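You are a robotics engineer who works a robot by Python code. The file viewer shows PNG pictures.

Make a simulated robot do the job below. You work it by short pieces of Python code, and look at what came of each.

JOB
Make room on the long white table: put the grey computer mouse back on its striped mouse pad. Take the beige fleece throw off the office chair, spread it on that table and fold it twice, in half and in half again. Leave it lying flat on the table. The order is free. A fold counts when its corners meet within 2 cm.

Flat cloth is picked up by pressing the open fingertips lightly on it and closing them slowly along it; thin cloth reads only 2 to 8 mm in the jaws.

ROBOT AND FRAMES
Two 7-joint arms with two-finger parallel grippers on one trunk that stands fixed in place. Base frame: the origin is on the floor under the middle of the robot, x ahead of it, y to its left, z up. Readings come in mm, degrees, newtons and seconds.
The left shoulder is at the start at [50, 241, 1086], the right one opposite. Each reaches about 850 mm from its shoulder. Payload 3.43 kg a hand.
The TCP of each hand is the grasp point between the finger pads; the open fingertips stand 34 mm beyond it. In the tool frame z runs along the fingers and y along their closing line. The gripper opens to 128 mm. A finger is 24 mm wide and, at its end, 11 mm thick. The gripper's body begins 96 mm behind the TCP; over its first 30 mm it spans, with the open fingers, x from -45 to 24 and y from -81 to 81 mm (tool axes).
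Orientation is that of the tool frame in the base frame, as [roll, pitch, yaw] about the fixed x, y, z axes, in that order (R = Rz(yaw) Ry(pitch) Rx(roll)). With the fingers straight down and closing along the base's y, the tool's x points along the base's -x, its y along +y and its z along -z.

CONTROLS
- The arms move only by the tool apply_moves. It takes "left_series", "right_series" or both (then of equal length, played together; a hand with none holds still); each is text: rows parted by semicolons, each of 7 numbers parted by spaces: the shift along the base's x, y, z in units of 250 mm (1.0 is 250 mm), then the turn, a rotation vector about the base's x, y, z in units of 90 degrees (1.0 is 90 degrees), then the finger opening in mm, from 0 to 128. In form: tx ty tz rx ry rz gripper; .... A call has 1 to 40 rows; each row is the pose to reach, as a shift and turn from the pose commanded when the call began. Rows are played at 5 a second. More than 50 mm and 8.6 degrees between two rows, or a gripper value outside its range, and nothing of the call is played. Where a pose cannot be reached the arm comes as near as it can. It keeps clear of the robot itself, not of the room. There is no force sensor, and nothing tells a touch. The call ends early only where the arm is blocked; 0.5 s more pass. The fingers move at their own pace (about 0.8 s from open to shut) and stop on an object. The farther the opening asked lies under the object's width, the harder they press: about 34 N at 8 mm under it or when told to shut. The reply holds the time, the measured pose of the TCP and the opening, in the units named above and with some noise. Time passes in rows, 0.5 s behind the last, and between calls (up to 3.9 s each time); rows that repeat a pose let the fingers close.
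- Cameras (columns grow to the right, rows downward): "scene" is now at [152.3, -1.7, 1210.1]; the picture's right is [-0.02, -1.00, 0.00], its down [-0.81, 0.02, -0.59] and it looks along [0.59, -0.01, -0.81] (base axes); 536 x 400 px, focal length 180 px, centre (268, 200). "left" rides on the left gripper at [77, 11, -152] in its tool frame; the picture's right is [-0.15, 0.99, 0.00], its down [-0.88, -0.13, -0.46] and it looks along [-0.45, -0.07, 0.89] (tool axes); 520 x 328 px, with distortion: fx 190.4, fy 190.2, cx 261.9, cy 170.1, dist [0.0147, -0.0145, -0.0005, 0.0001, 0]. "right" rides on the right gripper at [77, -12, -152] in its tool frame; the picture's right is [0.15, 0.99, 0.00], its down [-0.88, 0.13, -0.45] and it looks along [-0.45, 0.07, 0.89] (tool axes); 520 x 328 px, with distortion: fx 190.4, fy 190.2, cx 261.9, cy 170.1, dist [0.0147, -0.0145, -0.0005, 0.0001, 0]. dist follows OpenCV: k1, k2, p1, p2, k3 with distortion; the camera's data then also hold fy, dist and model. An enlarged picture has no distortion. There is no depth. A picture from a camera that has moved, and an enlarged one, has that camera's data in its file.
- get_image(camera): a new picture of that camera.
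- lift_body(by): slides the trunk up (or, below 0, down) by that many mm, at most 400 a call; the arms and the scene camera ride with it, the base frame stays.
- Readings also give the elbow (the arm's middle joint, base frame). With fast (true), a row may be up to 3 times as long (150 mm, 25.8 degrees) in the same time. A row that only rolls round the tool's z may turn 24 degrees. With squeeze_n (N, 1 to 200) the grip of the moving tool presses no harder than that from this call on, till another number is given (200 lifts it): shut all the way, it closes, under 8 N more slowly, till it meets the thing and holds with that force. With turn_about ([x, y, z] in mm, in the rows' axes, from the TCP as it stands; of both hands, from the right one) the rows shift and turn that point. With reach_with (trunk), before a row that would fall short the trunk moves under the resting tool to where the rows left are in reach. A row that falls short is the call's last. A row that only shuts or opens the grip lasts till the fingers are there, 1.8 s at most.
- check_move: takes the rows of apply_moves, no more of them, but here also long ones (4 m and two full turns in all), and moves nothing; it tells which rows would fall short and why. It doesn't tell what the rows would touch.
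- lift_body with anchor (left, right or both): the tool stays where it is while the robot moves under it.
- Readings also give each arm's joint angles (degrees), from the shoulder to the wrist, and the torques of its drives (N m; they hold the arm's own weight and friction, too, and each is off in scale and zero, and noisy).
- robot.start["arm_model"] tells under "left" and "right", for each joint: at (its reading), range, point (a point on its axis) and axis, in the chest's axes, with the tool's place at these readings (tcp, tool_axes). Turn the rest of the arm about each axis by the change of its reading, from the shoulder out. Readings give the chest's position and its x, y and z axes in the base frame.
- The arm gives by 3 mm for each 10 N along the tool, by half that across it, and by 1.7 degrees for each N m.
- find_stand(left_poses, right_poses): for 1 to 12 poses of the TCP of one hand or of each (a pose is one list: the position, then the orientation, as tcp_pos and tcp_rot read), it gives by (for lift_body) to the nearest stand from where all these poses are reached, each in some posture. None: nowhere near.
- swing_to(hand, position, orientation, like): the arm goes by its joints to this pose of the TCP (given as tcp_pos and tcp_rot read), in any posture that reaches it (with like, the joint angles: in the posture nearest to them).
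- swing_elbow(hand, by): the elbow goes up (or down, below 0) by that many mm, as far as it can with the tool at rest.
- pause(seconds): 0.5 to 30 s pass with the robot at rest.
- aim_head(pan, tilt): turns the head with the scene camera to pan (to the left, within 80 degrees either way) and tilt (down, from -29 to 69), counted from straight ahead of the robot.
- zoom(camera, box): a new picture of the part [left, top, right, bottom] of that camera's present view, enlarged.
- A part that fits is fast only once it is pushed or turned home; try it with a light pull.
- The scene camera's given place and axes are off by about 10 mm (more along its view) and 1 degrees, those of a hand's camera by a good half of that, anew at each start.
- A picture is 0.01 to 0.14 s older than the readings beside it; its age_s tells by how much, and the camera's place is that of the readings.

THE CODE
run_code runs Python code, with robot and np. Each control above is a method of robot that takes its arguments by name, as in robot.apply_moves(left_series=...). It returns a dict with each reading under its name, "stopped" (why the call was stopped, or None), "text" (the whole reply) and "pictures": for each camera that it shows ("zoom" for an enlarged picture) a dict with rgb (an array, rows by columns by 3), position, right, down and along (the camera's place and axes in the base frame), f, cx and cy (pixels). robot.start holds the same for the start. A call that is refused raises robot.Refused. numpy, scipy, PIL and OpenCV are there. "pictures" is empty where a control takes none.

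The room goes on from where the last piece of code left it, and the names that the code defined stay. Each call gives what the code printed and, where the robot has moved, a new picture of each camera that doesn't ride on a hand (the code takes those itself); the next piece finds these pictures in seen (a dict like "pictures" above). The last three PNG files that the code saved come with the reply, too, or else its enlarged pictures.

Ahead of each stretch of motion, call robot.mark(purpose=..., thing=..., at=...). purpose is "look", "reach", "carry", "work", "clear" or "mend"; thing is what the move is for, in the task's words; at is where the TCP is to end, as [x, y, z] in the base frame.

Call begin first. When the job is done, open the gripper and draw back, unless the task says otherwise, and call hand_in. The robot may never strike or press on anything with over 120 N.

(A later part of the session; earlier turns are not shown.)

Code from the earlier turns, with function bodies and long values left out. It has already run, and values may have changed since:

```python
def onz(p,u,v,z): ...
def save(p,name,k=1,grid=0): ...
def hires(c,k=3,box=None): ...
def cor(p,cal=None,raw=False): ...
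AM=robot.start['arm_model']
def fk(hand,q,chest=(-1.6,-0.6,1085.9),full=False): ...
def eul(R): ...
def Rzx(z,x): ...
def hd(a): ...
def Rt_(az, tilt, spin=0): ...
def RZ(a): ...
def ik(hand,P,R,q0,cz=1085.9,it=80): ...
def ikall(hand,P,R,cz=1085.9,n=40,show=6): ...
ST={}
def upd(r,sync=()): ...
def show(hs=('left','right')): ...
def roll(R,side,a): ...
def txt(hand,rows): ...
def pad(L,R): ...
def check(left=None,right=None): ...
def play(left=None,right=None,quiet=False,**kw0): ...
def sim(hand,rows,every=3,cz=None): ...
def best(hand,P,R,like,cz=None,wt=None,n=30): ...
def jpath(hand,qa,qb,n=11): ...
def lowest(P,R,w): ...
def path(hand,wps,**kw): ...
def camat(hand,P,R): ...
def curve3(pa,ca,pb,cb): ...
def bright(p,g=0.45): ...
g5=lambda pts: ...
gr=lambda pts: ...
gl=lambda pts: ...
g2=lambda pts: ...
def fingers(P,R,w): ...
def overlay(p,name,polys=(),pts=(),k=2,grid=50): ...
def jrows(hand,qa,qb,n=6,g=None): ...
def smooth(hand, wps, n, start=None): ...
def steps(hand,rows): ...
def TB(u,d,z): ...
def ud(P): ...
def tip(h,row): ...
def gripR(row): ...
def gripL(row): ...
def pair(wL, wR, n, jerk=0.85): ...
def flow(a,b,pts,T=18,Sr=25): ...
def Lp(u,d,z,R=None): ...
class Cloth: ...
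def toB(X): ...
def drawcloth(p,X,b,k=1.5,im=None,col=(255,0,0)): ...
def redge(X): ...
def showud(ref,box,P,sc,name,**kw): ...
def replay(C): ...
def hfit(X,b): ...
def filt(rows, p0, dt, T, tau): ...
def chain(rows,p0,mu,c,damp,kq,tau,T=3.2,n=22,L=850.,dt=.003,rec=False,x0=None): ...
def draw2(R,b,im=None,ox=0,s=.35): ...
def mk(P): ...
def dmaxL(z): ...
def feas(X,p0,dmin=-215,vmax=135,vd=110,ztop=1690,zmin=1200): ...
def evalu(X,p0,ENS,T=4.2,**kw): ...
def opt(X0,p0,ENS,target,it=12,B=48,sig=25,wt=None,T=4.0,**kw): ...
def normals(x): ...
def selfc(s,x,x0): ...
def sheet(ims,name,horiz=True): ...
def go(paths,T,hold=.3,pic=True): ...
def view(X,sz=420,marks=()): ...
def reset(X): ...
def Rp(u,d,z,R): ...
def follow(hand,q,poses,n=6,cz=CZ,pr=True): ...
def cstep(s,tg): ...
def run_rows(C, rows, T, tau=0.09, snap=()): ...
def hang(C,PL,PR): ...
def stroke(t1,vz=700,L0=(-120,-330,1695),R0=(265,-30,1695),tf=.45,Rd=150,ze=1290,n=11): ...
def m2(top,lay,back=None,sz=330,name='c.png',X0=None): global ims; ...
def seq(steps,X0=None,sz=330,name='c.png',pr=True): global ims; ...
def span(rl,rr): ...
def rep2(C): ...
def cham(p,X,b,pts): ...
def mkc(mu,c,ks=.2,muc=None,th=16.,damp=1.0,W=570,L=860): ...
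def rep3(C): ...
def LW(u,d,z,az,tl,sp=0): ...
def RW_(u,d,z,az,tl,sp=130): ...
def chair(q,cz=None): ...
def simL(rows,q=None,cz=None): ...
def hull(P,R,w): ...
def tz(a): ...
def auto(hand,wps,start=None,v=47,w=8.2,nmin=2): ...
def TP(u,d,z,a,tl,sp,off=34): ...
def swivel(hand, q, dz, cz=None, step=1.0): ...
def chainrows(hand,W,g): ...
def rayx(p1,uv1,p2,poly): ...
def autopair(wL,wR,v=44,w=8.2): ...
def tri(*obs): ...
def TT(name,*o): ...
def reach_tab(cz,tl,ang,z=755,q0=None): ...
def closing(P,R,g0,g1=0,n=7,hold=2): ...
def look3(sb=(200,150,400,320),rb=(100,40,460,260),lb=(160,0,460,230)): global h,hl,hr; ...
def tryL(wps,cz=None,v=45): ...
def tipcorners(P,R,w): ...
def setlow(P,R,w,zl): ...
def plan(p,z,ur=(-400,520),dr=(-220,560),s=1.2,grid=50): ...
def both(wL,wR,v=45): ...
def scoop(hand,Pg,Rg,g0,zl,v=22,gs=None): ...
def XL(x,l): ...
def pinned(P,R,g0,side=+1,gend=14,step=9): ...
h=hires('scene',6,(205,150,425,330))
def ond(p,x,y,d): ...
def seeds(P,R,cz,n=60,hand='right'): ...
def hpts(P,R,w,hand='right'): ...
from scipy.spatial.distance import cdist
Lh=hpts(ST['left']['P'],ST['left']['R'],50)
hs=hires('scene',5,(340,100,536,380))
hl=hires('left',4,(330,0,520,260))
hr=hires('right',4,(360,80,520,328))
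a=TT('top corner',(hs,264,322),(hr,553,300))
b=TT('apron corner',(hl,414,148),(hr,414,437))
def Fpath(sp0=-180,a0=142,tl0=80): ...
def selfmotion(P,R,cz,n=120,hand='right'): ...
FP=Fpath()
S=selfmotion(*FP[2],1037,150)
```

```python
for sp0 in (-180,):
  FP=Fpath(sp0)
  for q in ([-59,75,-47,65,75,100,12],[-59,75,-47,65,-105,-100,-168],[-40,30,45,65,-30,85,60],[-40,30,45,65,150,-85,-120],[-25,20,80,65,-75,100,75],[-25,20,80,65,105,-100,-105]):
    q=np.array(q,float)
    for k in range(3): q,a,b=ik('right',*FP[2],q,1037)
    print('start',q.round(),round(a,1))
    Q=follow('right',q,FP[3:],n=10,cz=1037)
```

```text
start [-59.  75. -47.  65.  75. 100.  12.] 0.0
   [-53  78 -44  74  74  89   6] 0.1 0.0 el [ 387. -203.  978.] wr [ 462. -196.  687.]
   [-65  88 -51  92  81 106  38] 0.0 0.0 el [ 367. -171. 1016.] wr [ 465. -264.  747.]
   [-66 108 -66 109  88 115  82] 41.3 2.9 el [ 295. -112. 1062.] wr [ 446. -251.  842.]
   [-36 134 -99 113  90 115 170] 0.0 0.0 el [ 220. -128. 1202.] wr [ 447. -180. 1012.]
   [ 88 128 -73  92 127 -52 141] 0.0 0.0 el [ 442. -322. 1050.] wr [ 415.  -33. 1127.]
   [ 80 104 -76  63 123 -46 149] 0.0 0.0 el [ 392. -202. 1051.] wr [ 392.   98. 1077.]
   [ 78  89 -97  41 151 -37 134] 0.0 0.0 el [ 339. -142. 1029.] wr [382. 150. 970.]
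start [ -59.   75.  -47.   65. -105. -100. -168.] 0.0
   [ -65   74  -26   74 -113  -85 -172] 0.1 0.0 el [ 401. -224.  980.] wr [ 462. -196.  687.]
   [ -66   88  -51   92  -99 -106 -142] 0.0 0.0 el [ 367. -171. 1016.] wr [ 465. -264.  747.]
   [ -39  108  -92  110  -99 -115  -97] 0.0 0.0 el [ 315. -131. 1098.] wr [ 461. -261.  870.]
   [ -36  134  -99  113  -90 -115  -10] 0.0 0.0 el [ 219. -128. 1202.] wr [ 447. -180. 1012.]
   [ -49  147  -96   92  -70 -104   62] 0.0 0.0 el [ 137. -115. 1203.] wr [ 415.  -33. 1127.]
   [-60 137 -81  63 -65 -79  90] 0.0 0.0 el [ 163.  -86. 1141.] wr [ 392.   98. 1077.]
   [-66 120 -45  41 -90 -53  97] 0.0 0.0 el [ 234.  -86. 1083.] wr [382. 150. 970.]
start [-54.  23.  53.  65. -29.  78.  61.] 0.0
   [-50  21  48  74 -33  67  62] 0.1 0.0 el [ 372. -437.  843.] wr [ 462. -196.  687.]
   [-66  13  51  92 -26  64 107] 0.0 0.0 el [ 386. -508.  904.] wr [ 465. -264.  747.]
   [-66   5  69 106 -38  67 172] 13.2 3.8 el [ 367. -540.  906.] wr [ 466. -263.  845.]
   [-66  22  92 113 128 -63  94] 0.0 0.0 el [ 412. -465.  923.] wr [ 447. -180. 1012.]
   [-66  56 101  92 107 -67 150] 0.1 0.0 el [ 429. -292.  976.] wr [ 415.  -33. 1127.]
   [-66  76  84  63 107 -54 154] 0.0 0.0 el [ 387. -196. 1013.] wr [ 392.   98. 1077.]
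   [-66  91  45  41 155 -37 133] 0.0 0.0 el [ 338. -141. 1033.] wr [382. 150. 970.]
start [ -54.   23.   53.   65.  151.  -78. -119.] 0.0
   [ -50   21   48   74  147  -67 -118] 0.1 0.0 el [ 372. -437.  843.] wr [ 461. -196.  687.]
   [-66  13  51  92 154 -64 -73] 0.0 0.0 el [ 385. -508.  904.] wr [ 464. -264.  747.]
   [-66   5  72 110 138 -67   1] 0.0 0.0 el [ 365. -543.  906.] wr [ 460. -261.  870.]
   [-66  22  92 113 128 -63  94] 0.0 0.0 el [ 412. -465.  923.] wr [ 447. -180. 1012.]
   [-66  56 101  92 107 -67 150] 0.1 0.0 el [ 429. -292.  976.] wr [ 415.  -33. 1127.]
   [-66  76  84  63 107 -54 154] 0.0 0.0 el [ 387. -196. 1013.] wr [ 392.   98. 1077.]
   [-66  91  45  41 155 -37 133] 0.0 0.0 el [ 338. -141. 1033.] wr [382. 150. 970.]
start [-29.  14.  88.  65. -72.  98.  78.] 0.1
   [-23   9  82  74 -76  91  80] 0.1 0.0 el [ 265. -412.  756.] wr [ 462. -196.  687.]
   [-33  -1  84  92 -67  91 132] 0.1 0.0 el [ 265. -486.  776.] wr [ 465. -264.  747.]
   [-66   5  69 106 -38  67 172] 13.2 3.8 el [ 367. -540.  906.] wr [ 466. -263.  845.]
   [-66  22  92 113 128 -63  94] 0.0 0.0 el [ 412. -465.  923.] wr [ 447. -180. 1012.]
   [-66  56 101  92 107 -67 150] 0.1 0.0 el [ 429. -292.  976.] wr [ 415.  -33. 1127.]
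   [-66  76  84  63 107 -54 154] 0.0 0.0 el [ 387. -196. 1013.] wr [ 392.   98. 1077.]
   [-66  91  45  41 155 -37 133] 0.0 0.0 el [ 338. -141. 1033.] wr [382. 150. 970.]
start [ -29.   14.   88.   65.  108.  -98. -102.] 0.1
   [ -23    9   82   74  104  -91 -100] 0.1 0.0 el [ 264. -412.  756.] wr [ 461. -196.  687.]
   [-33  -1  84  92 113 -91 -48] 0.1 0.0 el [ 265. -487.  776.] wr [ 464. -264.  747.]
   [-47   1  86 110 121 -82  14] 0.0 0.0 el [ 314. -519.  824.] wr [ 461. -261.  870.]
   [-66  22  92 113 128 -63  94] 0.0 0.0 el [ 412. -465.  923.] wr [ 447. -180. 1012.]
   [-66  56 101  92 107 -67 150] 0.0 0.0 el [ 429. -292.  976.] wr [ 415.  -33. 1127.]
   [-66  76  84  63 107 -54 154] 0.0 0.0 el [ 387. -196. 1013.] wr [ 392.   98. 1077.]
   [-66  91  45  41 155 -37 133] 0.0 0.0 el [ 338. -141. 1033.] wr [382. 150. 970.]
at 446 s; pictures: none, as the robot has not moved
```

```python
def Fpath2(sp0=0,a0=142,tl0=72):
    return [TP(320,-60,665,a0,tl0,sp0),TP(252,-32,636,a0,tl0,sp0),
            TP(255,-85,700,a0,tl0,sp0+35),TP(255,-70,800,a0-2,tl0-5,sp0+80),TP(258,20,900,134,62,sp0+135),TP(262,160,980,128,55,sp0+170),TP(272,290,920,120,50,sp0+185),TP(278,345,820,115,48,sp0+190)]
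for cz in (1037,1110):
  FP=Fpath2()
  for q in ([-59,75,-47,65,-105,-100,12],[-59,75,-47,65,75,100,-168],[-40,30,45,65,-30,85,-120],[-40,30,45,65,150,-85,60],[-10,20,80,65,-75,100,-105],[-10,20,80,65,105,-100,75]):
    q=np.array(q,float)
    for k in range(3): q,a,b=ik('right',*FP[0],q,cz)
    print(cz,'start',q.round(),round(a,1))
    Q=follow('right',q,FP[1:],n=10,cz=cz)
```

```text
720.]
   [ -66   98  -56   98  -93 -104   30] 0.0 0.0 el [ 335. -139. 1038.] wr [ 457. -243.  783.]
   [ -56  118  -82  114  -89 -115   80] 0.0 0.0 el [ 262. -102. 1106.] wr [ 445. -230.  906.]
   [ -49  140  -94  114  -81 -112  163] 0.0 0.0 el [ 171. -106. 1184.] wr [ 423. -152. 1027.]
   [ 77 126 -70  90 -54  51 135] 0.0 0.0 el [ 436. -308. 1082.] wr [ 398.  -14. 1135.]
   [ 64 102 -62  61 -62  51 152] 0.0 0.0 el [ 381. -188. 1066.] wr [ 375.  111. 1094.]
   [ 62  87 -68  40 -57  44 149] 0.0 0.0 el [ 329. -134. 1026.] wr [ 363.  163. 1001.]
1037 start [ -66.   85.  -49.   75.   82.   99. -172.] 0.1
   [ -66   84  -34   78   76   84 -172] 7.3 1.6 el [ 378. -186. 1003.] wr [ 462. -182.  714.]
   [ -66   98  -56   98   87  104 -150] 0.0 0.0 el [ 335. -139. 1037.] wr [ 457. -243.  783.]
   [ -56  118  -82  114   91  115 -100] 0.0 0.0 el [ 262. -102. 1106.] wr [ 445. -230.  905.]
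   [-49 139 -94 114  99 112 -17] 0.0 0.0 el [ 171. -106. 1184.] wr [ 424. -152. 1027.]
   [ -66  147 -101   90  121  111   61] 0.7 0.1 el [ 108.  -87. 1142.] wr [ 399.  -14. 1135.]
   [-66 139 -86  61 115  80  93] 0.0 0.0 el [ 146.  -80. 1126.] wr [ 375.  111. 1094.]
   [-66 125 -51  40  85  53 105] 0.1 0.0 el [ 215.  -82. 1092.] wr [ 363.  163. 1001.]
1037 start [ -61.   23.   55.   75.  -32.   69. -113.] 0.0
   [ -56   22   48   82  -36   58 -112] 0.1 0.0 el [ 389. -443.  867.] wr [ 454. -190.  719.]
   [-66  13  56  98 -38  59 -70] 0.0 0.0 el [ 386. -508.  905.] wr [ 457. -243.  783.]
   [-66   9  76 114 -52  62   4] 0.0 0.0 el [ 380. -523.  909.] wr [ 445. -230.  905.]
   [-66  28  92 114 -65  62  91] 0.0 0.0 el [ 422. -436.  929.] wr [ 424. -151. 1027.]
   [-66  60 101  90 -80  71 145] 0.0 0.0 el [ 424. -273.  984.] wr [ 398.  -14. 1135.]
   [-66  80  86  61 -81  60 156] 0.0 0.0 el [ 377. -181. 1022.] wr [ 375.  111. 1094.]
   [-66  94  51  40 -45  42 146] 0.0 0.0 el [ 327. -133. 1040.] wr [ 363.  163. 1001.]
1037 start [-61.  23.  55.  75. 148. -69.  67.] 0.0
   [-56  22  48  82 144 -58  68] 0.1 0.0 el [ 389. -443.  867.] wr [ 454. -190.  719.]
   [-66  13  56  98 142 -59 110] 0.0 0.0 el [ 386. -509.  905.] wr [ 457. -243.  783.]
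   [-66   9  72 109 134 -62 172] 16.7 5.0 el [ 379. -523.  908.] wr [ 457. -234.  874.]
   [-66   9  49 130 164  -7 172] 126.0 35.0 el [ 373. -526.  901.] wr [ 304. -241.  838.]
   [-66  11  44 144 164  27 172] 250.3 59.3 el [ 378. -518.  901.] wr [ 238. -254.  876.]
   [-66  13  44 144 164  37 172] 331.8 71.4 el [ 383. -510.  902.] wr [ 237. -248.  880.]
   [ 74  48  83  40 156  75 119] 0.0 0.0 el [179. -74. 988.] wr [ 363.  163. 1001.]
1037 start [-29.  13.  90.  75. -80.  97. -94.] 0.0
   [-22   7  84  82 -85  90 -93] 0.1 0.0 el [ 259. -416.  754.] wr [ 454. -190.  719.]
   [-29   0  88  98 -78  93 -49] 0.1 0.0 el [ 260. -469.  767.] wr [ 457. -243.  783.]
   [-39   6  91 114 -74  87  17] 0.0 0.0 el [ 310. -476.  798.] wr [ 445. -230.  906.]
   [-50  28  94 114 -75  75  97] 0.0 0.0 el [ 397. -407.  870.] wr [ 424. -151. 1027.]
   [-62  60  99  90 -82  73 145] 0.0 0.0 el [ 420. -268.  975.] wr [ 398.  -14. 1135.]
   [-64  80  85  61 -81  60 156] 0.0 0.0 el [ 376. -181. 1021.] wr [ 375.  111. 1094.]
   [-66  94  51  40 -45  42 146] 0.0 0.0 el [ 327. -133. 1040.] wr [ 363.  163. 1001.]
1037 start [-29.  13.  90.  75. 100. -97.  86.] 0.0
   [-22   7  84  82  95 -90  87] 0.1 0.0 el [ 259. -416.  754.] wr [ 454. -190.  719.]
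   [-29   0  88  98 102 -93 131] 0.1 0.0 el [ 260. -469.  767.] wr [ 457. -243.  783.]
   [-66   9  72 109 134 -62 172] 16.7 5.0 el [ 379. -523.  908.] wr [ 457. -234.  874.]
   [-66   9  49 130 164  -7 172] 126.0 35.0 el [ 373. -526.  901.] wr [ 304. -241.  838.]
   [-66  11  44 144 164  27 172] 250.3 59.3 el [ 378. -518.  901.] wr [ 238. -254.  876.]
   [-66  13  44 144 164  37 172] 331.8 71.4 el [ 383. -510.  902.] wr [ 237. -248.  880.]
   [ 74  48  83  40 156  75 119] 0.0 0.0 el [179. -74. 988.] wr [ 363.  163. 1001.]
1110 start [ -51.   70.  -48.   58. -112.  -88.   14.] 0.0
   [ -42   70  -46   65 -114  -76   10] 0.1 0.0 el [ 389. -227. 1011.] wr [ 454. -190.  720.]
   [ -58   83  -50   85 -101  -89   32] 0.0 0.0 el [ 381. -190. 1069.] wr [ 457. -243.  783.]
   [ -66  109  -63  106  -86 -107   77] 0.0 0.0 el [ 293. -110. 1135.] wr [ 445. -230.  906.]
   [ -58  132  -81  112  -75 -110  157] 0.0 0.0 el [ 193.  -89. 1209.] wr [ 423. -152. 1027.]
   [ 85 126 -84  93 -56  44 131] 0.0 0.0 el [ 440. -312. 1126.] wr [ 398.  -14. 1135.]
   [ 79 101 -86  62 -56  41 146] 0.0 0.0 el [ 383. -188. 1119.] wr [ 375.  111. 1094.]
   [  71   81 -100   33  -25   37  132] 0.0 0.0 el [ 308. -120. 1085.] wr [ 363.  163. 1001.]
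1110 start [ -51.   70.  -48.   58.   68.   88. -166.] 0.0
   [ -42   70  -46   64   66   76 -170] 0.1 0.0 el [ 389. -227. 1010.] wr [ 454. -190.  719.]
   [ -58   82  -50   85   78   89 -148] 0.0 0.0 el [ 381. -190. 1069.] wr [ 457. -243.  783.]
   [ -66  109  -63  106   94  107 -103] 0.0 0.0 el [ 293. -110. 1135.] wr [ 445. -230.  905.]
   [-58 132 -81 112 105 110 -23] 0.0 0.0 el [ 193.  -89. 1209.] wr [ 424. -152. 1027.]
   [-53 145 -86  93 107  92  46] 0.0 0.0 el [ 138. -104. 1256.] wr [ 398.  -14. 1135.]
   [-65 136 -71  62 109  70  84] 0.0 0.0 el [ 164.  -79. 1191.] wr [ 375.  111. 1094.]
   [-66 106   0  38  29  34 111] 5.2 0.5 el [ 285. -105. 1127.] wr [ 360.  158. 1003.]
1110 start [ -50.   25.   48.   58.  -35.   74. -122.] 0.0
   [ -44   23   43   64  -38   64 -121] 0.1 0.0 el [ 363. -412.  900.] wr [ 454. -190.  719.]
   [-63  19  43  85 -28  58 -86] 0.1 0.0 el [ 395. -473.  966.] wr [ 457. -243.  783.]
   [-66  11  63 106 -49  57 -10] 0.0 0.0 el [ 383. -514.  979.] wr [ 445. -230.  905.]
   [-66  24  79 112 -64  54  80] 0.0 0.0 el [ 416. -450.  995.] wr [ 424. -151. 1027.]
   [-66  54  89  93 -77  60 139] 0.0 0.0 el [ 429. -298. 1042.] wr [ 398.  -14. 1135.]
   [-65  78  71  62 -72  48 151] 0.0 0.0 el [ 382. -189. 1084.] wr [ 375.  111. 1094.]
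   [-66 106   0  38  29  34 111] 5.2 0.5 el [ 285. -105. 1127.] wr [ 360.  158. 1003.]
1110 start [-50.  25.  48.  58. 145. -74.  58.] 0.0
   [-44  23  43  64 142 -64  59] 0.1 0.0 el [ 363. -413.  900.] wr [ 454. -190.  719.]
   [-63  19  43  85 152 -58  94] 0.1 0.0 el [ 395. -473.  966.] wr [ 457. -243.  783.]
   [-66  11  63 106 131 -57 170] 0.0 0.0 el [ 383. -515.  979.] wr [ 445. -230.  905.]
   [-66  12  46 119 164 -17 172] 102.7 30.0 el [ 383. -511.  975.] wr [ 340. -233.  870.]
   [-66   8  39 144 164  27 172] 239.3 53.8 el [ 370. -530.  972.] wr [ 228. -267.  935.]
   [-66   5  40 144 164  36 172] 338.9 65.2 el [ 358. -546.  971.] wr [ 235. -274.  934.]
   [ 65  49  92  33 159  67 116] 0.0 0.0 el [ 193.  -83. 1030.] wr [ 363.  163. 1001.]
1110 start [ -26.   16.   87.   58.  -83.   96. -109.] 0.0
   [ -19   10   82   64  -87   89 -107] 0.1 0.0 el [ 258. -392.  824.] wr [ 454. -190.  719.]
   [-26   1  85  85 -82  93 -62] 0.1 0.0 el [ 250. -455.  831.] wr [ 457. -243.  783.]
   [-33   2  87 106 -80  89   6] 0.0 0.0 el [ 277. -472.  849.] wr [ 445. -230.  905.]
   [-37  21  87 112 -85  80  88] 0.0 0.0 el [ 349. -406.  885.] wr [ 424. -151. 1027.]
   [-38  53  83  93 -94  77 141] 0.0 0.0 el [ 393. -268.  974.] wr [ 398.  -14. 1135.]
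   [-30  73  54  62 -90  58 153] 0.0 0.0 el [ 369. -184. 1038.] wr [ 375.  111. 1094.]
   [ 22  73  -8  33 -78  47 144] 0.1 0.0 el [ 309. -131. 1033.] wr [ 363.  163. 1001.]
1110 start [-26.  16.  87.  58.  97. -96.  71.] 0.0
   [-19  10  82  64  93 -89  72] 0.1 0.0 el [ 258. -392.  824.] wr [ 454. -190.  719.]
   [-26   1  85  85  98 -93 118] 0.1 0.0 el [ 250. -455.  831.] wr [ 457. -243.  783.]
   [-65  10  64 106 129 -58 171] 0.1 0.0 el [ 379. -515.  973.] wr [ 445. -230.  905.]
   [-66  12  46 119 164 -17 172] 102.7 30.0 el [ 383. -511.  975.] wr [ 340. -233.  870.]
   [-66   8  39 144 164  27 172] 239.3 53.8 el [ 370. -530.  972.] wr [ 228. -267.  935.]
   [-66   5  40 144 164  36 172] 338.9 65.2 el [ 358. -546.  971.] wr [ 235. -274.  934.]
   [ 65  49  92  33 159  67 116] 0.0 0.0 el [ 193.  -83. 1030.] wr [ 363.  163. 1001.]
at 446 s; pictures: none, as the robot has not moved
```

```python
def armpts(q,cz,w=80,hand='right'):
    p,Rr,pts,axs=fk(hand,q,(-1.6,-.6,cz),True)
    H=ud(hpts(p,Rr,w))
    el,wr,sh=ud(pts[3]),ud(pts[5]),ud(pts[1])
    seg=np.array([el+(wr-el)*t for t in np.linspace(0,1,8)]+[sh+(el-sh)*t for t in np.linspace(0.3,1,5)])
    return H,seg,ud(p+34*Rr[:,2])
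def boxd(X,lo,hi):
    lo,hi=np.array(lo,float),np.array(hi,float)
    return np.linalg.norm(np.maximum(0,np.maximum(lo-X,X-hi)),axis=1).min()
def clear(q,cz,w=80):
    H,seg,tip=armpts(q,cz,w)
    tb=([-1500,0,693],[468,750,741]); cl=([-135,-55,600],[300,470,778]); ct=([612,-900,790],[1200,700,835]); ct2=([640,-900,0],[1200,700,560])
    return dict(tip=tip.round().astype(int).tolist(),table=int(min(boxd(H,*tb),boxd(seg,*tb)-60)),cloth=int(min(boxd(H,*cl),boxd(seg,*cl)-60)),cart=int(min(boxd(H,*ct),boxd(seg,*ct)-60,boxd(H,*ct2),boxd(seg,*ct2)-60)))
cz=1100
def Fpath3(sp0=-180,a0=142,tl0=75):
    return [TP(315,-95,690,a0,tl0,sp0),TP(252,-32,636,a0,tl0,sp0),
            TP(250,-85,700,a0,tl0,sp0+35),TP(250,-70,800,a0-2,tl0-5,sp0+80),TP(252,20,900,134,64,sp0+130),TP(256,150,970,130,58,sp0+165),TP(262,270,915,126,55,sp0+178),TP(266,315,825,124,54,sp0+182)]
FP=Fpath3()
for q in ([-15,15,90,65,100,-100,-105],[-35,18,70,65,120,-88,-110]):
    q=np.array(q,float)
    for k in range(3): q,a,b=ik('right',*FP[0],q,cz)
    print('start',q.round(),round(a,1))
    for t in np.linspace(0,1,11):
        print('   ',round(t,1),clear(ST['right']['q']*(1-t)+q*t,cz))
    Q=follow('right',q,FP[1:],n=10,cz=cz)
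    for qq in Q: print('   ',clear(qq,cz,20))
```

```text
start [ -26.    9.   94.   68.   98. -102. -104.] 0.0
    0.0 {'tip': [22, 69, 952], 'table': 187, 'cloth': 150, 'cart': 313}
    0.1 {'tip': [-23, 84, 969], 'table': 212, 'cloth': 175, 'cart': 320}
    0.2 {'tip': [-61, 91, 977], 'table': 222, 'cloth': 185, 'cart': 320}
    0.3 {'tip': [-85, 94, 974], 'table': 209, 'cloth': 172, 'cart': 316}
    0.4 {'tip': [-89, 97, 959], 'table': 185, 'cloth': 148, 'cart': 310}
    0.5 {'tip': [-72, 101, 930], 'table': 152, 'cloth': 115, 'cart': 303}
    0.6 {'tip': [-34, 100, 887], 'table': 106, 'cloth': 69, 'cart': 297}
    0.7 {'tip': [27, 88, 833], 'table': 53, 'cloth': 16, 'cart': 291}
    0.8 {'tip': [108, 56, 775], 'table': 1, 'cloth': 0, 'cart': 200}
    0.9 {'tip': [207, -3, 722], 'table': 0, 'cloth': 0, 'cart': 103}
    1.0 {'tip': [315, -95, 690], 'table': 52, 'cloth': 43, 'cart': 30}
   [ -16   10   86   63   91  -93 -108] 0.1 0.0 el [ 249. -383.  810.] wr [ 457. -193.  706.]
   [-22   0  90  85  96 -97 -62] 0.1 0.0 el [ 233. -443.  812.] wr [ 455. -246.  770.]
   [-27   2  92 106  98 -94   6] 0.0 0.0 el [ 255. -456.  824.] wr [ 444. -233.  892.]
   [-29  20  89 113  92 -87  84] 0.0 0.0 el [ 325. -386.  853.] wr [ 421. -155. 1018.]
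   [-27  49  81  95  83 -83 132] 0.0 0.0 el [ 370. -262.  931.] wr [ 403.  -25. 1113.]
   [-16  64  57  65  83 -67 137] 0.0 0.0 el [ 355. -193.  979.] wr [ 392.   91. 1070.]
   [  3  65  33  43  89 -57 126] 0.0 0.0 el [ 321. -159.  979.] wr [388. 134. 984.]
    {'tip': [252, -32, 636], 'table': 38, 'cloth': 0, 'cart': 110}
    {'tip': [250, -85, 700], 'table': 66, 'cloth': 11, 'cart': 91}
    {'tip': [250, -70, 800], 'table': 74, 'cloth': 8, 'cart': 107}
    {'tip': [252, 20, 900], 'table': 137, 'cloth': 100, 'cart': 197}
    {'tip': [256, 150, 970], 'table': 214, 'cloth': 177, 'cart': 199}
    {'tip': [262, 270, 915], 'table': 163, 'cloth': 126, 'cart': 234}
    {'tip': [266, 315, 825], 'table': 73, 'cloth': 36, 'cart': 188}
start [ -41.   11.   73.   68.  120.  -87. -109.] 0.1
    0.0 {'tip': [22, 69, 952], 'table': 187, 'cloth': 150, 'cart': 313}
    0.1 {'tip': [-23, 70, 936], 'table': 180, 'cloth': 143, 'cart': 319}
    0.2 {'tip': [-65, 60, 914], 'table': 161, 'cloth': 124, 'cart': 317}
    0.3 {'tip': [-96, 44, 890], 'table': 127, 'cloth': 90, 'cart': 309}
    0.4 {'tip': [-113, 28, 864], 'table': 94, 'cloth': 57, 'cart': 298}
    0.5 {'tip': [-110, 16, 838], 'table': 63, 'cloth': 26, 'cart': 286}
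    0.6 {'tip': [-85, 10, 808], 'table': 29, 'cloth': 0, 'cart': 273}
    0.7 {'tip': [-31, 7, 774], 'table': 22, 'cloth': 0, 'cart': 260}
    0.8 {'tip': [55, -2, 735], 'table': 0, 'cloth': -12, 'cart': 242}
    0.9 {'tip': [173, -32, 702], 'table': 0, 'cloth': 0, 'cart': 133}
    1.0 {'tip': [315, -95, 690], 'table': 52, 'cloth': 43, 'cart': 30}
   [ -30   14   66   63  114  -79 -111] 0.1 0.0 el [ 302. -413.  839.] wr [ 457. -193.  706.]
   [-43   5  66  85 121 -76 -69] 0.1 0.0 el [ 313. -490.  870.] wr [ 455. -246.  770.]
   [-61   8  67 106 128 -61  -8] 0.0 0.0 el [ 365. -519.  944.] wr [ 444. -233.  892.]
   [-66  24  79 113 118 -53  74] 0.0 0.0 el [ 415. -453.  984.] wr [ 421. -155. 1018.]
   [-66  51  88  95 107 -58 130] 0.0 0.0 el [ 431. -312. 1027.] wr [ 403.  -25. 1113.]
   [-61  72  69  65 115 -48 133] 0.0 0.0 el [ 394. -209. 1057.] wr [ 392.   91. 1070.]
   [-17  86  -6  43 159 -38 109] 0.1 0.0 el [ 347. -150. 1072.] wr [388. 134. 984.]
    {'tip': [252, -32, 636], 'table': 38, 'cloth': 0, 'cart': 110}
    {'tip': [250, -85, 700], 'table': 66, 'cloth': 11, 'cart': 91}
    {'tip': [250, -70, 800], 'table': 74, 'cloth': 8, 'cart': 107}
    {'tip': [252, 20, 900], 'table': 137, 'cloth': 100, 'cart': 187}
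    {'tip': [256, 150, 970], 'table': 214, 'cloth': 177, 'cart': 203}
    {'tip': [262, 270, 915], 'table': 163, 'cloth': 126, 'cart': 235}
    {'tip': [266, 315, 825], 'table': 73, 'cloth': 36, 'cart': 188}
at 446 s; pictures: none, as the robot has not moved
```

```python
for cz in (1100,):
  for pose in [TP(270,-50,900,138,68,-150),TP(270,-40,930,135,62,-130),TP(280,-60,880,140,72,-170),TP(270,-30,900,135,60,-170)]:
    q=np.array([-28,10,92,100,100,-95,-70.])
    for k in range(3): q,a,b=ik('right',*pose,q,cz)
    print('target',q.round(),round(a,1),ud(fk('right',q,(-1.6,-.6,cz),True)[2][3]).round())
    cs=[clear(ST['right']['q']*(1-t)+q*t,cz) for t in np.linspace(0,1,21)]
    print('   min cloth',min(c['cloth'] for c in cs),'cart',min(c['cart'] for c in cs),[c['tip'] for c in cs[::3]])
    Lh2=Lh+np.array([0,0,cz-ST['cz']])
    print('   left hand',min(cdist(hpts(*fk('right',ST['right']['q']*(1-t)+q*t,(-1.6,-.6,cz)),70),Lh2).min() for t in np.linspace(0,1,21)).round())
    Q=follow('right',q,[TP(298,-72,760,142,75,-180),TP(298,-70,660,142,75,-180),TP(252,-32,636,142,75,-180)],n=10,cz=cz)
    for qq in Q: print('   ',clear(qq,cz,90))
```

```text
target [-34.  12.  97. 113. 104. -92. -26.] 0.0 [ 316. -439.  853.]
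   min cloth 88 cart 167 [[22, 69, 952], [-68, 42, 967], [-126, 9, 980], [-136, -6, 990], [-92, 5, 983], [8, 19, 951], [157, -1, 911]]
   left hand 28.0
   [ -27    8   94   85  101 -100  -89] 0.0 0.0 el [ 278. -431.  828.] wr [ 503. -233.  830.]
   [ -23   11   89   63   96  -98 -108] 0.0 0.0 el [ 277. -405.  824.] wr [ 503. -231.  730.]
   [ -17   11   85   63   93  -92 -108] 0.0 0.0 el [ 253. -386.  812.] wr [ 457. -193.  706.]
    {'tip': [298, -72, 760], 'table': 30, 'cloth': 30, 'cart': 41}
    {'tip': [298, -70, 660], 'table': 32, 'cloth': 30, 'cart': 60}
    {'tip': [252, -32, 636], 'table': 32, 'cloth': 0, 'cart': 110}
target [-39.  17.  99. 118. 102. -90.   6.] 0.0 [ 347. -432.  878.]
   min cloth 110 cart 195 [[22, 69, 952], [-66, 40, 966], [-121, 5, 977], [-130, -10, 987], [-85, 1, 982], [15, 17, 958], [161, 2, 930]]
   left hand 36.0
   [ -27    8   94   85  101 -100  -89] 0.0 0.0 el [ 278. -431.  828.] wr [ 503. -233.  830.]
   [ -23   11   89   63   96  -98 -108] 0.0 0.0 el [ 277. -405.  824.] wr [ 503. -231.  730.]
   [ -17   11   85   63   93  -92 -108] 0.0 0.0 el [ 253. -386.  812.] wr [ 457. -193.  706.]
    {'tip': [298, -72, 760], 'table': 30, 'cloth': 30, 'cart': 41}
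    {'tip': [298, -70, 660], 'table': 32, 'cloth': 30, 'cart': 60}
    {'tip': [252, -32, 636], 'table': 32, 'cloth': 0, 'cart': 110}
target [-31.  10.  98. 107. 106. -96. -54.] 0.1 [ 301. -437.  843.]
   min cloth 83 cart 122 [[22, 69, 952], [-66, 48, 970], [-122, 19, 983], [-131, 6, 990], [-85, 16, 979], [16, 26, 942], [167, -3, 895]]
   left hand 34.0
   [ -27    8   94   85  101 -100  -89] 0.0 0.0 el [ 277. -431.  828.] wr [ 503. -233.  830.]
   [ -23   11   89   63   96  -98 -108] 0.0 0.0 el [ 277. -405.  824.] wr [ 503. -231.  730.]
   [ -17   11   85   63   93  -92 -108] 0.0 0.0 el [ 253. -386.  812.] wr [ 457. -193.  706.]
    {'tip': [298, -72, 760], 'table': 30, 'cloth': 30, 'cart': 41}
    {'tip': [298, -70, 660], 'table': 32, 'cloth': 30, 'cart': 60}
    {'tip': [252, -32, 636], 'table': 32, 'cloth': 0, 'cart': 110}
target [-35.  17.  96. 116.  96. -92. -36.] 0.0 [ 333. -420.  863.]
   min cloth 104 cart 172 [[22, 69, 952], [-64, 45, 970], [-119, 16, 983], [-127, 4, 991], [-83, 17, 982], [15, 32, 950], [159, 14, 911]]
   left hand 36.0
   [-27   8  93  85 102 -99 -89] 0.0 0.0 el [ 280. -433.  830.] wr [ 503. -233.  830.]
   [ -24   11   88   63   97  -98 -108] 0.0 0.0 el [ 279. -406.  825.] wr [ 503. -231.  730.]
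   [ -18   11   84   63   93  -92 -108] 0.0 0.0 el [ 255. -387.  813.] wr [ 457. -193.  706.]
    {'tip': [298, -72, 760], 'table': 30, 'cloth': 30, 'cart': 41}
    {'tip': [298, -70, 660], 'table': 32, 'cloth': 30, 'cart': 60}
    {'tip': [252, -32, 636], 'table': 32, 'cloth': 0, 'cart': 110}
at 446 s; pictures: none, as the robot has not moved
```

```python
import itertools
cz=1100; q0=ST['right']['q']; res=[]
Lh2=Lh+np.array([0,0,cz-ST['cz']])
def pathstats(q):
    tips=[];dl=1e9;cl=1e9
    for t in np.linspace(0,1,11):
        qq=q0*(1-t)+q*t
        p,Rr=fk('right',qq,(-1.6,-.6,cz)); tips.append(ud(p+34*Rr[:,2]))
        H=hpts(p,Rr,70); dl=min(dl,cdist(H[::2],Lh2[::2]).min()); cl=min(cl,boxd(ud(H),[-135,-55,600],[300,470,778]))
    tips=np.array(tips); return np.linalg.norm(np.diff(tips,axis=0),axis=1).sum(),tips[:,0].min(),dl,cl
for (u,d,z),(a,tl),sp,seed in itertools.product([(280,-40,900),(290,40,900),(300,110,920)],[(138,68),(120,55),(105,50)],[-60,-110,-160],[[-28,10,92,100,100,-95,-30.],[-10,35,50,100,100,-85,-30.],[-55,20,70,100,125,-70,-30.]]):
    q=np.array(seed)
    for k in range(2): q,e1,e2=ik('right',*TP(u,d,z,a,tl,sp),q,cz)
    if e1>1 or e2>1: continue
    res.append((pathstats(q),(u,d,z,a,tl,sp),q.round()))
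res.sort(key=lambda r:r[0][0])
for r_ in res[:14]: print(np.round(r_[0]),r_[1],r_[2])
```

```text
[499. -73. 106.  99.] (300, 110, 920, 138, 68, -110) [-30.  40.  86.  84.  99. -84.  11.]
[499. -72. 105. 100.] (300, 110, 920, 138, 68, -60) [-30.  40.  86.  84.  99. -84.  61.]
[500. -79. 102.  97.] (300, 110, 920, 138, 68, -60) [-36.  40.  85.  84. 104. -79.  60.]
[501. -68. 107.  99.] (300, 110, 920, 138, 68, -110) [-27.  39.  87.  84.  96. -87.  12.]
[503. -67. 108. 122.] (300, 110, 920, 138, 68, -160) [-26.  39.  87.  84.  95. -88. -38.]
[504. -65. 110. 122.] (300, 110, 920, 138, 68, -160) [-24.  39.  88.  84.  94. -89. -38.]
[530. -89.  92.  88.] (300, 110, 920, 138, 68, -160) [-52.  41.  81.  84. 119. -68. -44.]
[551. -96.  94. 105.] (300, 110, 920, 120, 55, -110) [-35.  37.  85. 105.  78. -79.  42.]
[551. -99.  91. 104.] (300, 110, 920, 120, 55, -60) [-38.  37.  85. 105.  80. -76.  93.]
[552. -94.  88. 127.] (300, 110, 920, 120, 55, -160) [-32.  37.  85. 105.  77. -81.  -8.]
[ 552. -101.   87.  100.] (290, 40, 900, 138, 68, -160) [-27.  27.  92.  97.  96. -91. -37.]
[552. -93.  89. 127.] (300, 110, 920, 120, 55, -160) [-32.  37.  85. 105.  76. -81.  -9.]
[553. -92.  95. 105.] (300, 110, 920, 120, 55, -110) [-31.  37.  85. 105.  76. -82.  41.]
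[ 553. -105.   88.   78.] (290, 40, 900, 138, 68, -110) [-30.  27.  91.  97.  98. -89.  13.]
at 446 s; pictures: none, as the robot has not moved
```

```python
P,R=TP(300,100,920,138,68,-150)
q=np.array([-26.,38,87,86,95,-88,-28])
for k in range(3): q,a,b=ik('right',P,R,q,1100)
print(q.round(),pathstats(q))
robot.mark(purpose='reach',thing='beige fleece throw',at=[float(x) for x in TP(298,-70,660,142,75,-180)[0]])
r=robot.lift_body(by=62); upd(r,('left','right')); show()
try:
    r=robot.swing_to(hand='right',position=[float(x) for x in P],orientation=[float(x) for x in eul(R)],like=[float(x) for x in q])
    upd(r,('right',)); print(r['stopped']); show()
    FP=Fpath3()
    path=[TP(300,-20,890,140,72,-170),TP(298,-74,770,142,75,-180),TP(298,-70,660,142,75,-180)]+FP[1:]
    r=check(right=[p+(80.,) for p in path])
except robot.Refused as e: print('refused',e)
```

```text
[-26.  38.  88.  86.  95. -88. -28.] (np.float64(507.7033511624008), np.float64(-71.31845220689547), np.float64(105.9944770157896), np.float64(115.5385044433669))
left [ 540.  -209.9 1038.4] [151.8 -32.9 -23.3] w 49.9 q [107.  -3. -93.  63. -73.  52.  35.] el [ 344.  204. 1182.]
right [ 423.5 -461.1  969.6] [156.4 -48.1   0.9] w 69.5 q [  64.  100.  -62.  140.   44.  -73. -121.] el [  22. -549. 1122.]
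chest 1096.8 t 447.0
None
left [ 541.2 -209.9 1039.4] [151.9 -33.1 -23.2] w 49.9 q [107.  -3. -93.  63. -73.  52.  35.] el [ 341.  201. 1186.]
right [ 238.5 -696.1  932.6] [128.7  53.3 125.9] w 69.5 q [-42.  39.  85.  86. 109. -77. -30.] el [ -99. -450.  923.]
chest 1098.1 t 451.8
check 10 : every row is in reach
at 452 s; pictures: scene
```

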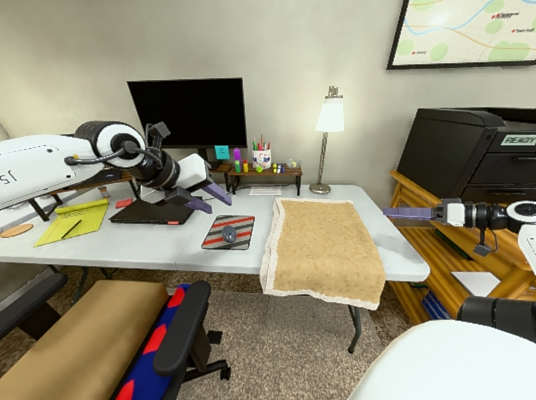

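```python
hprev=h
rows=auto('right',[TP(300,-25,885,140,72,-170)+(80.,),TP(302,-76,775,142,75,-180)+(92.,),TP(302,-76,660,142,75,-180)+(92.,)],v=42)
r=check(right=rows)
q=ST['right']['q']
for p,R_,g in rows[::2]:
    q,a,b=ik('right',p,R_,q,ST['cz']); print(clear(q,ST['cz'],g))
if 'every row' in r['text']:
    r=play(right=rows)
    look3((300,210,480,350),(100,20,440,260),(260,100,480,260))
```

```text
check 17 : every row is in reach
{'tip': [300, 95, 920], 'table': 148, 'cloth': 115, 'cart': 152}
{'tip': [300, 78, 919], 'table': 148, 'cloth': 116, 'cart': 147}
{'tip': [300, 38, 913], 'table': 144, 'cloth': 112, 'cart': 134}
{'tip': [300, -20, 888], 'table': 126, 'cloth': 96, 'cart': 109}
{'tip': [302, -65, 825], 'table': 74, 'cloth': 49, 'cart': 57}
{'tip': [302, -76, 752], 'table': 32, 'cloth': 34, 'cart': 37}
{'tip': [302, -76, 698], 'table': 29, 'cloth': 34, 'cart': 38}
{'tip': [302, -76, 670], 'table': 31, 'cloth': 34, 'cart': 53}
{'tip': [302, -76, 660], 'table': 36, 'cloth': 34, 'cart': 56}
right [ 113.6 -577.3  668.4] [-179.    75.  -172.3] w 92.7 q [ -29.   11.   83.   63.  105.  -94. -109.] el [ -94. -322.  832.]
chest 1098.3 t 455.4
at 455 s; pictures: scene, r.png, s.png, l.png
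```

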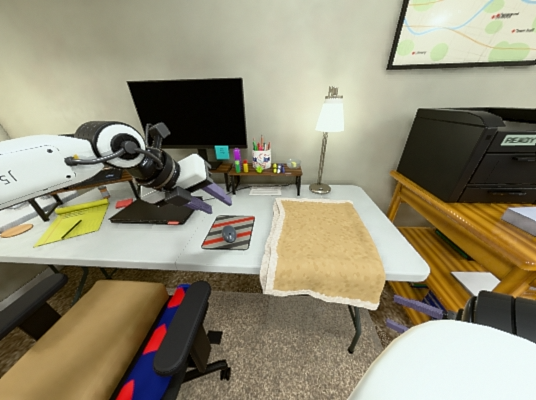

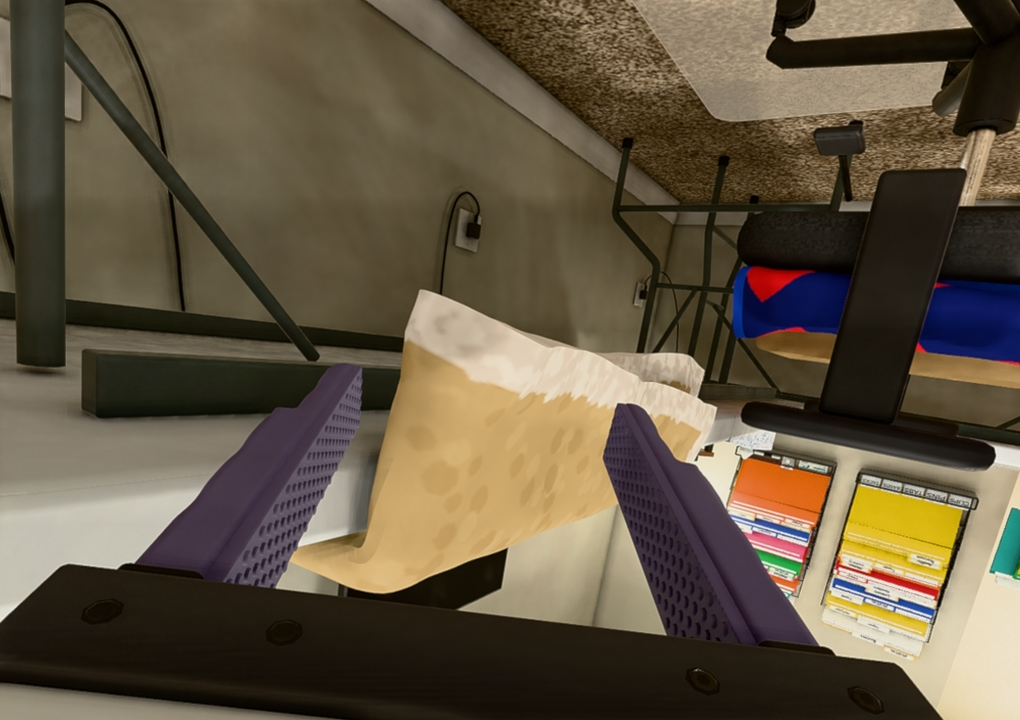

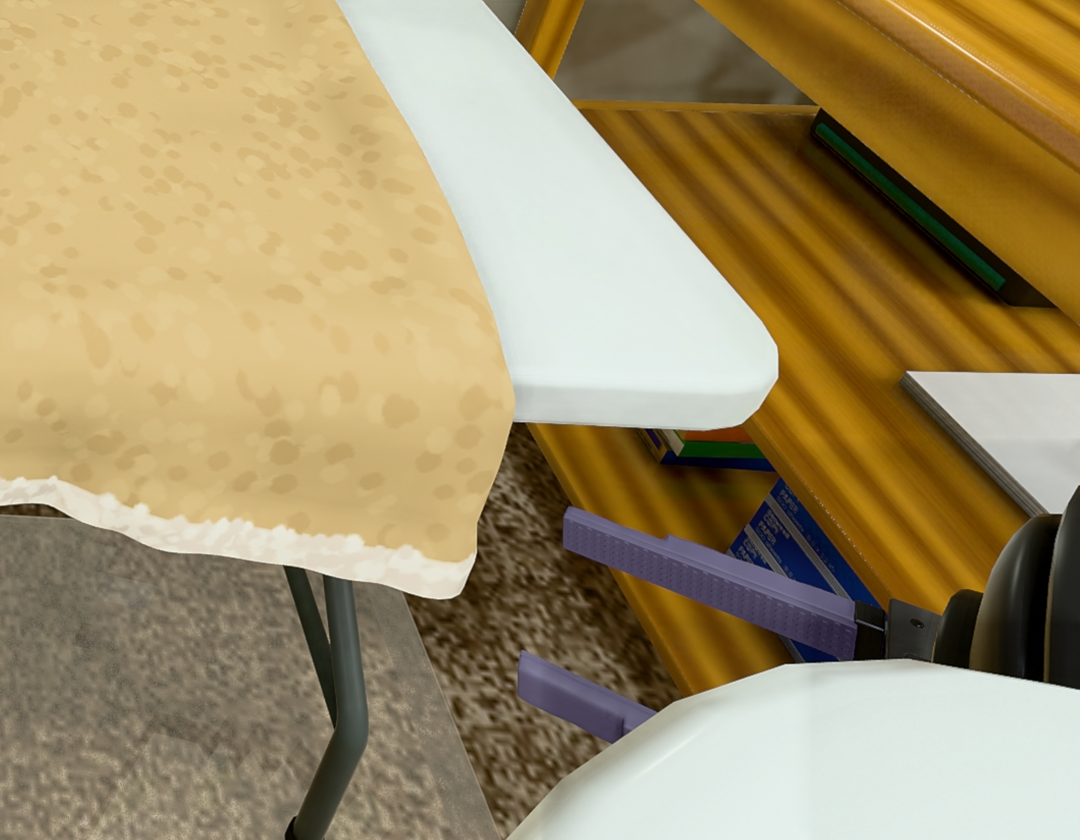

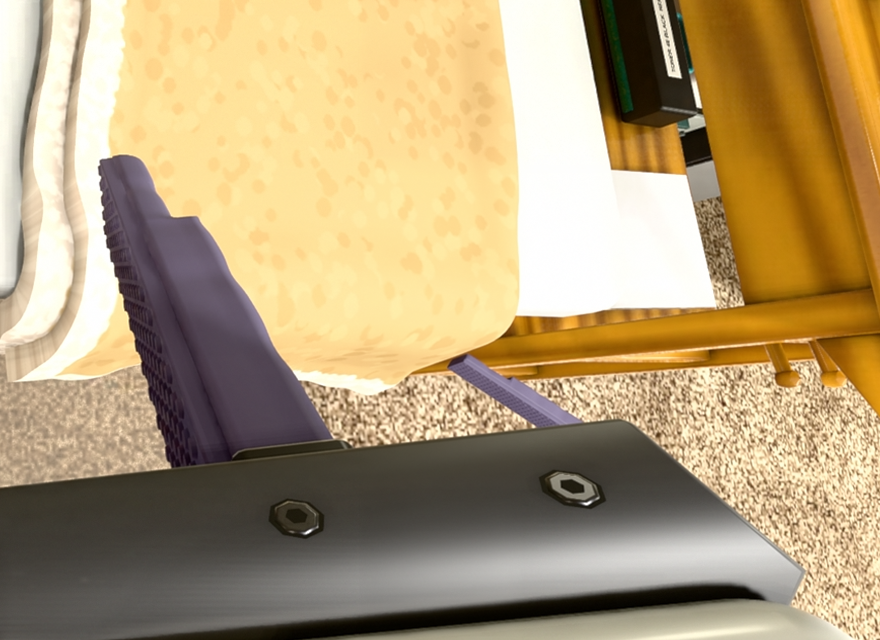

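```python
TT('F tip',(hr,421,290),(h,462,592))
TT('band',(hr,405,341),(h,476,552))
TT('hem mid',(hr,535,335),(h,345,577))
for z in (700,690,680): print('bar top',z,ud(onz(cor(hr),97,417,z)).round(),ud(onz(cor(hr),395,408,z)).round())
for z in (700,695): print('apron bottom',ud(onz(cor(hr),20,495,z)).round(),ud(onz(cor(hr),370,450,z)).round())
P,R=TP(250,-28,640,146,76,-180)
print(ud(tipcorners(P,R,92)).round())
overlay(hr,'o.png',fingers(P,R,92)+fingers(P,R,14),(),1,0)
overlay(h,'o2.png',fingers(P,R,92)+fingers(P,R,14),(),1,0)
```

```text
F tip [291. -38. 614.] [11.3 11.3]
band [294. -32. 637.] [7.7 7.7]
hem mid [216. -45. 627.] [7. 7.]
bar top 700 [361. 109. 700.] [160. 111. 700.]
bar top 690 [378.  63. 690.] [207.  64. 690.]
bar top 680 [394.  17. 680.] [253.  18. 680.]
apron bottom [419.   4. 700.] [274.  12. 700.]
apron bottom [423. -11. 695.] [289.  -4. 695.]
[[273.  12. 652.]
 [279.  21. 652.]
 [222. -65. 652.]
 [216. -74. 652.]
 [278.   9. 628.]
 [284.  18. 628.]
 [227. -68. 628.]
 [221. -77. 628.]]
at 455 s; pictures: o.png, o2.png
```

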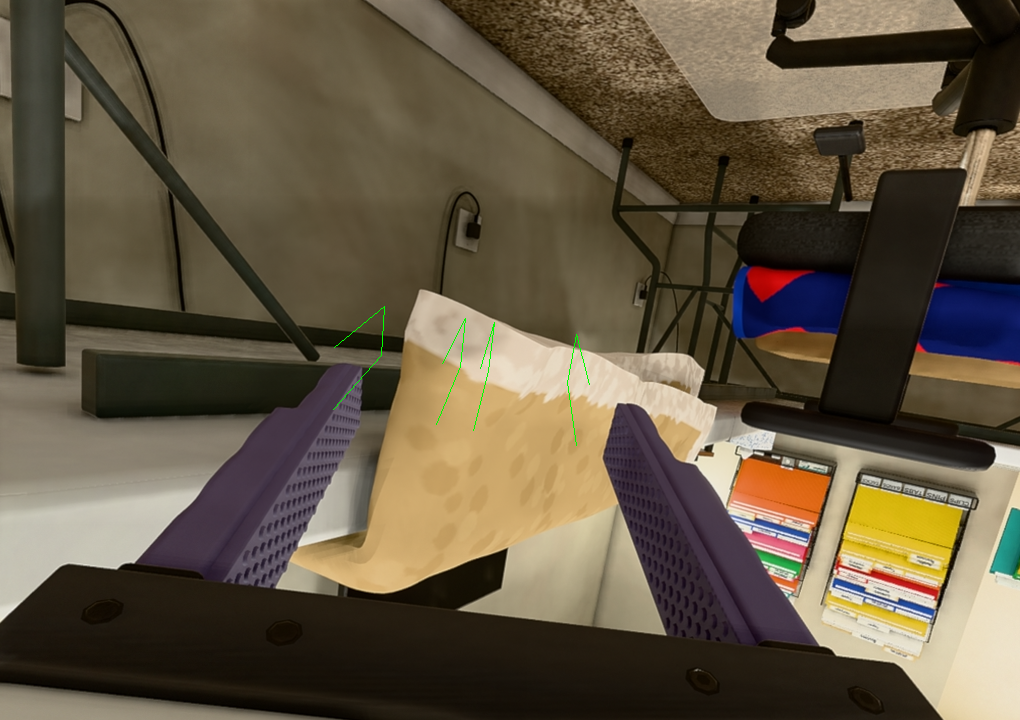

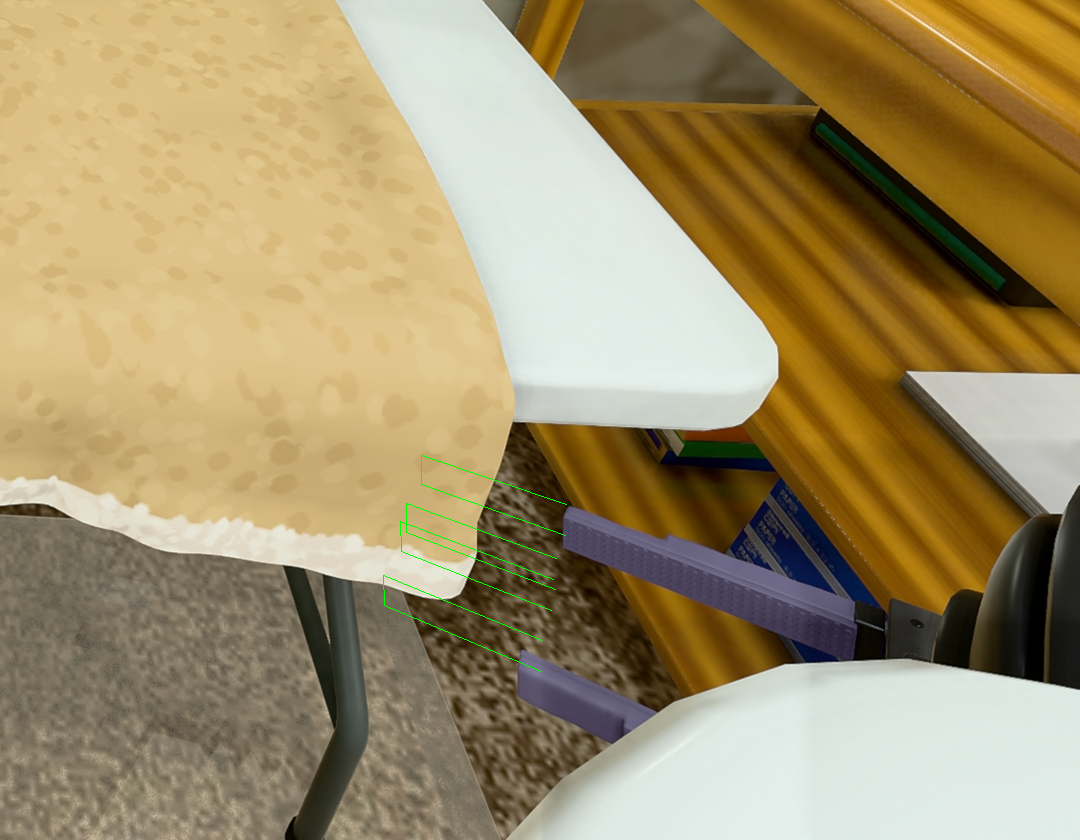

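```python
P,R=TP(247,-28,640,149,76,-180)
rows=auto('right',[TP(285,-50,648,146,76,-180)+(92.,),(P,R,92.)],v=24)
rows+=[(P,R,60.),(P,R,30.),(P,R,0.),(P,R,0.)]
r=check(right=rows)
if 'every row' in r['text']:
    robot.mark(purpose='reach',thing='beige fleece throw',at=[float(x) for x in P])
    r=play(right=rows)
    look3((240,180,460,350),(100,20,440,260),(160,0,480,260))
```

```text
check 10 : every row is in reach
right [ 185.4 -576.4  648.6] [-178.5   76.1 -164.8] w 16.1 q [ -21.   18.   76.   55.  101.  -93. -112.] el [ -52. -354.  828.]
chest 1098.3 t 465.0
at 465 s; pictures: scene, r.png, s.png, l.png
```

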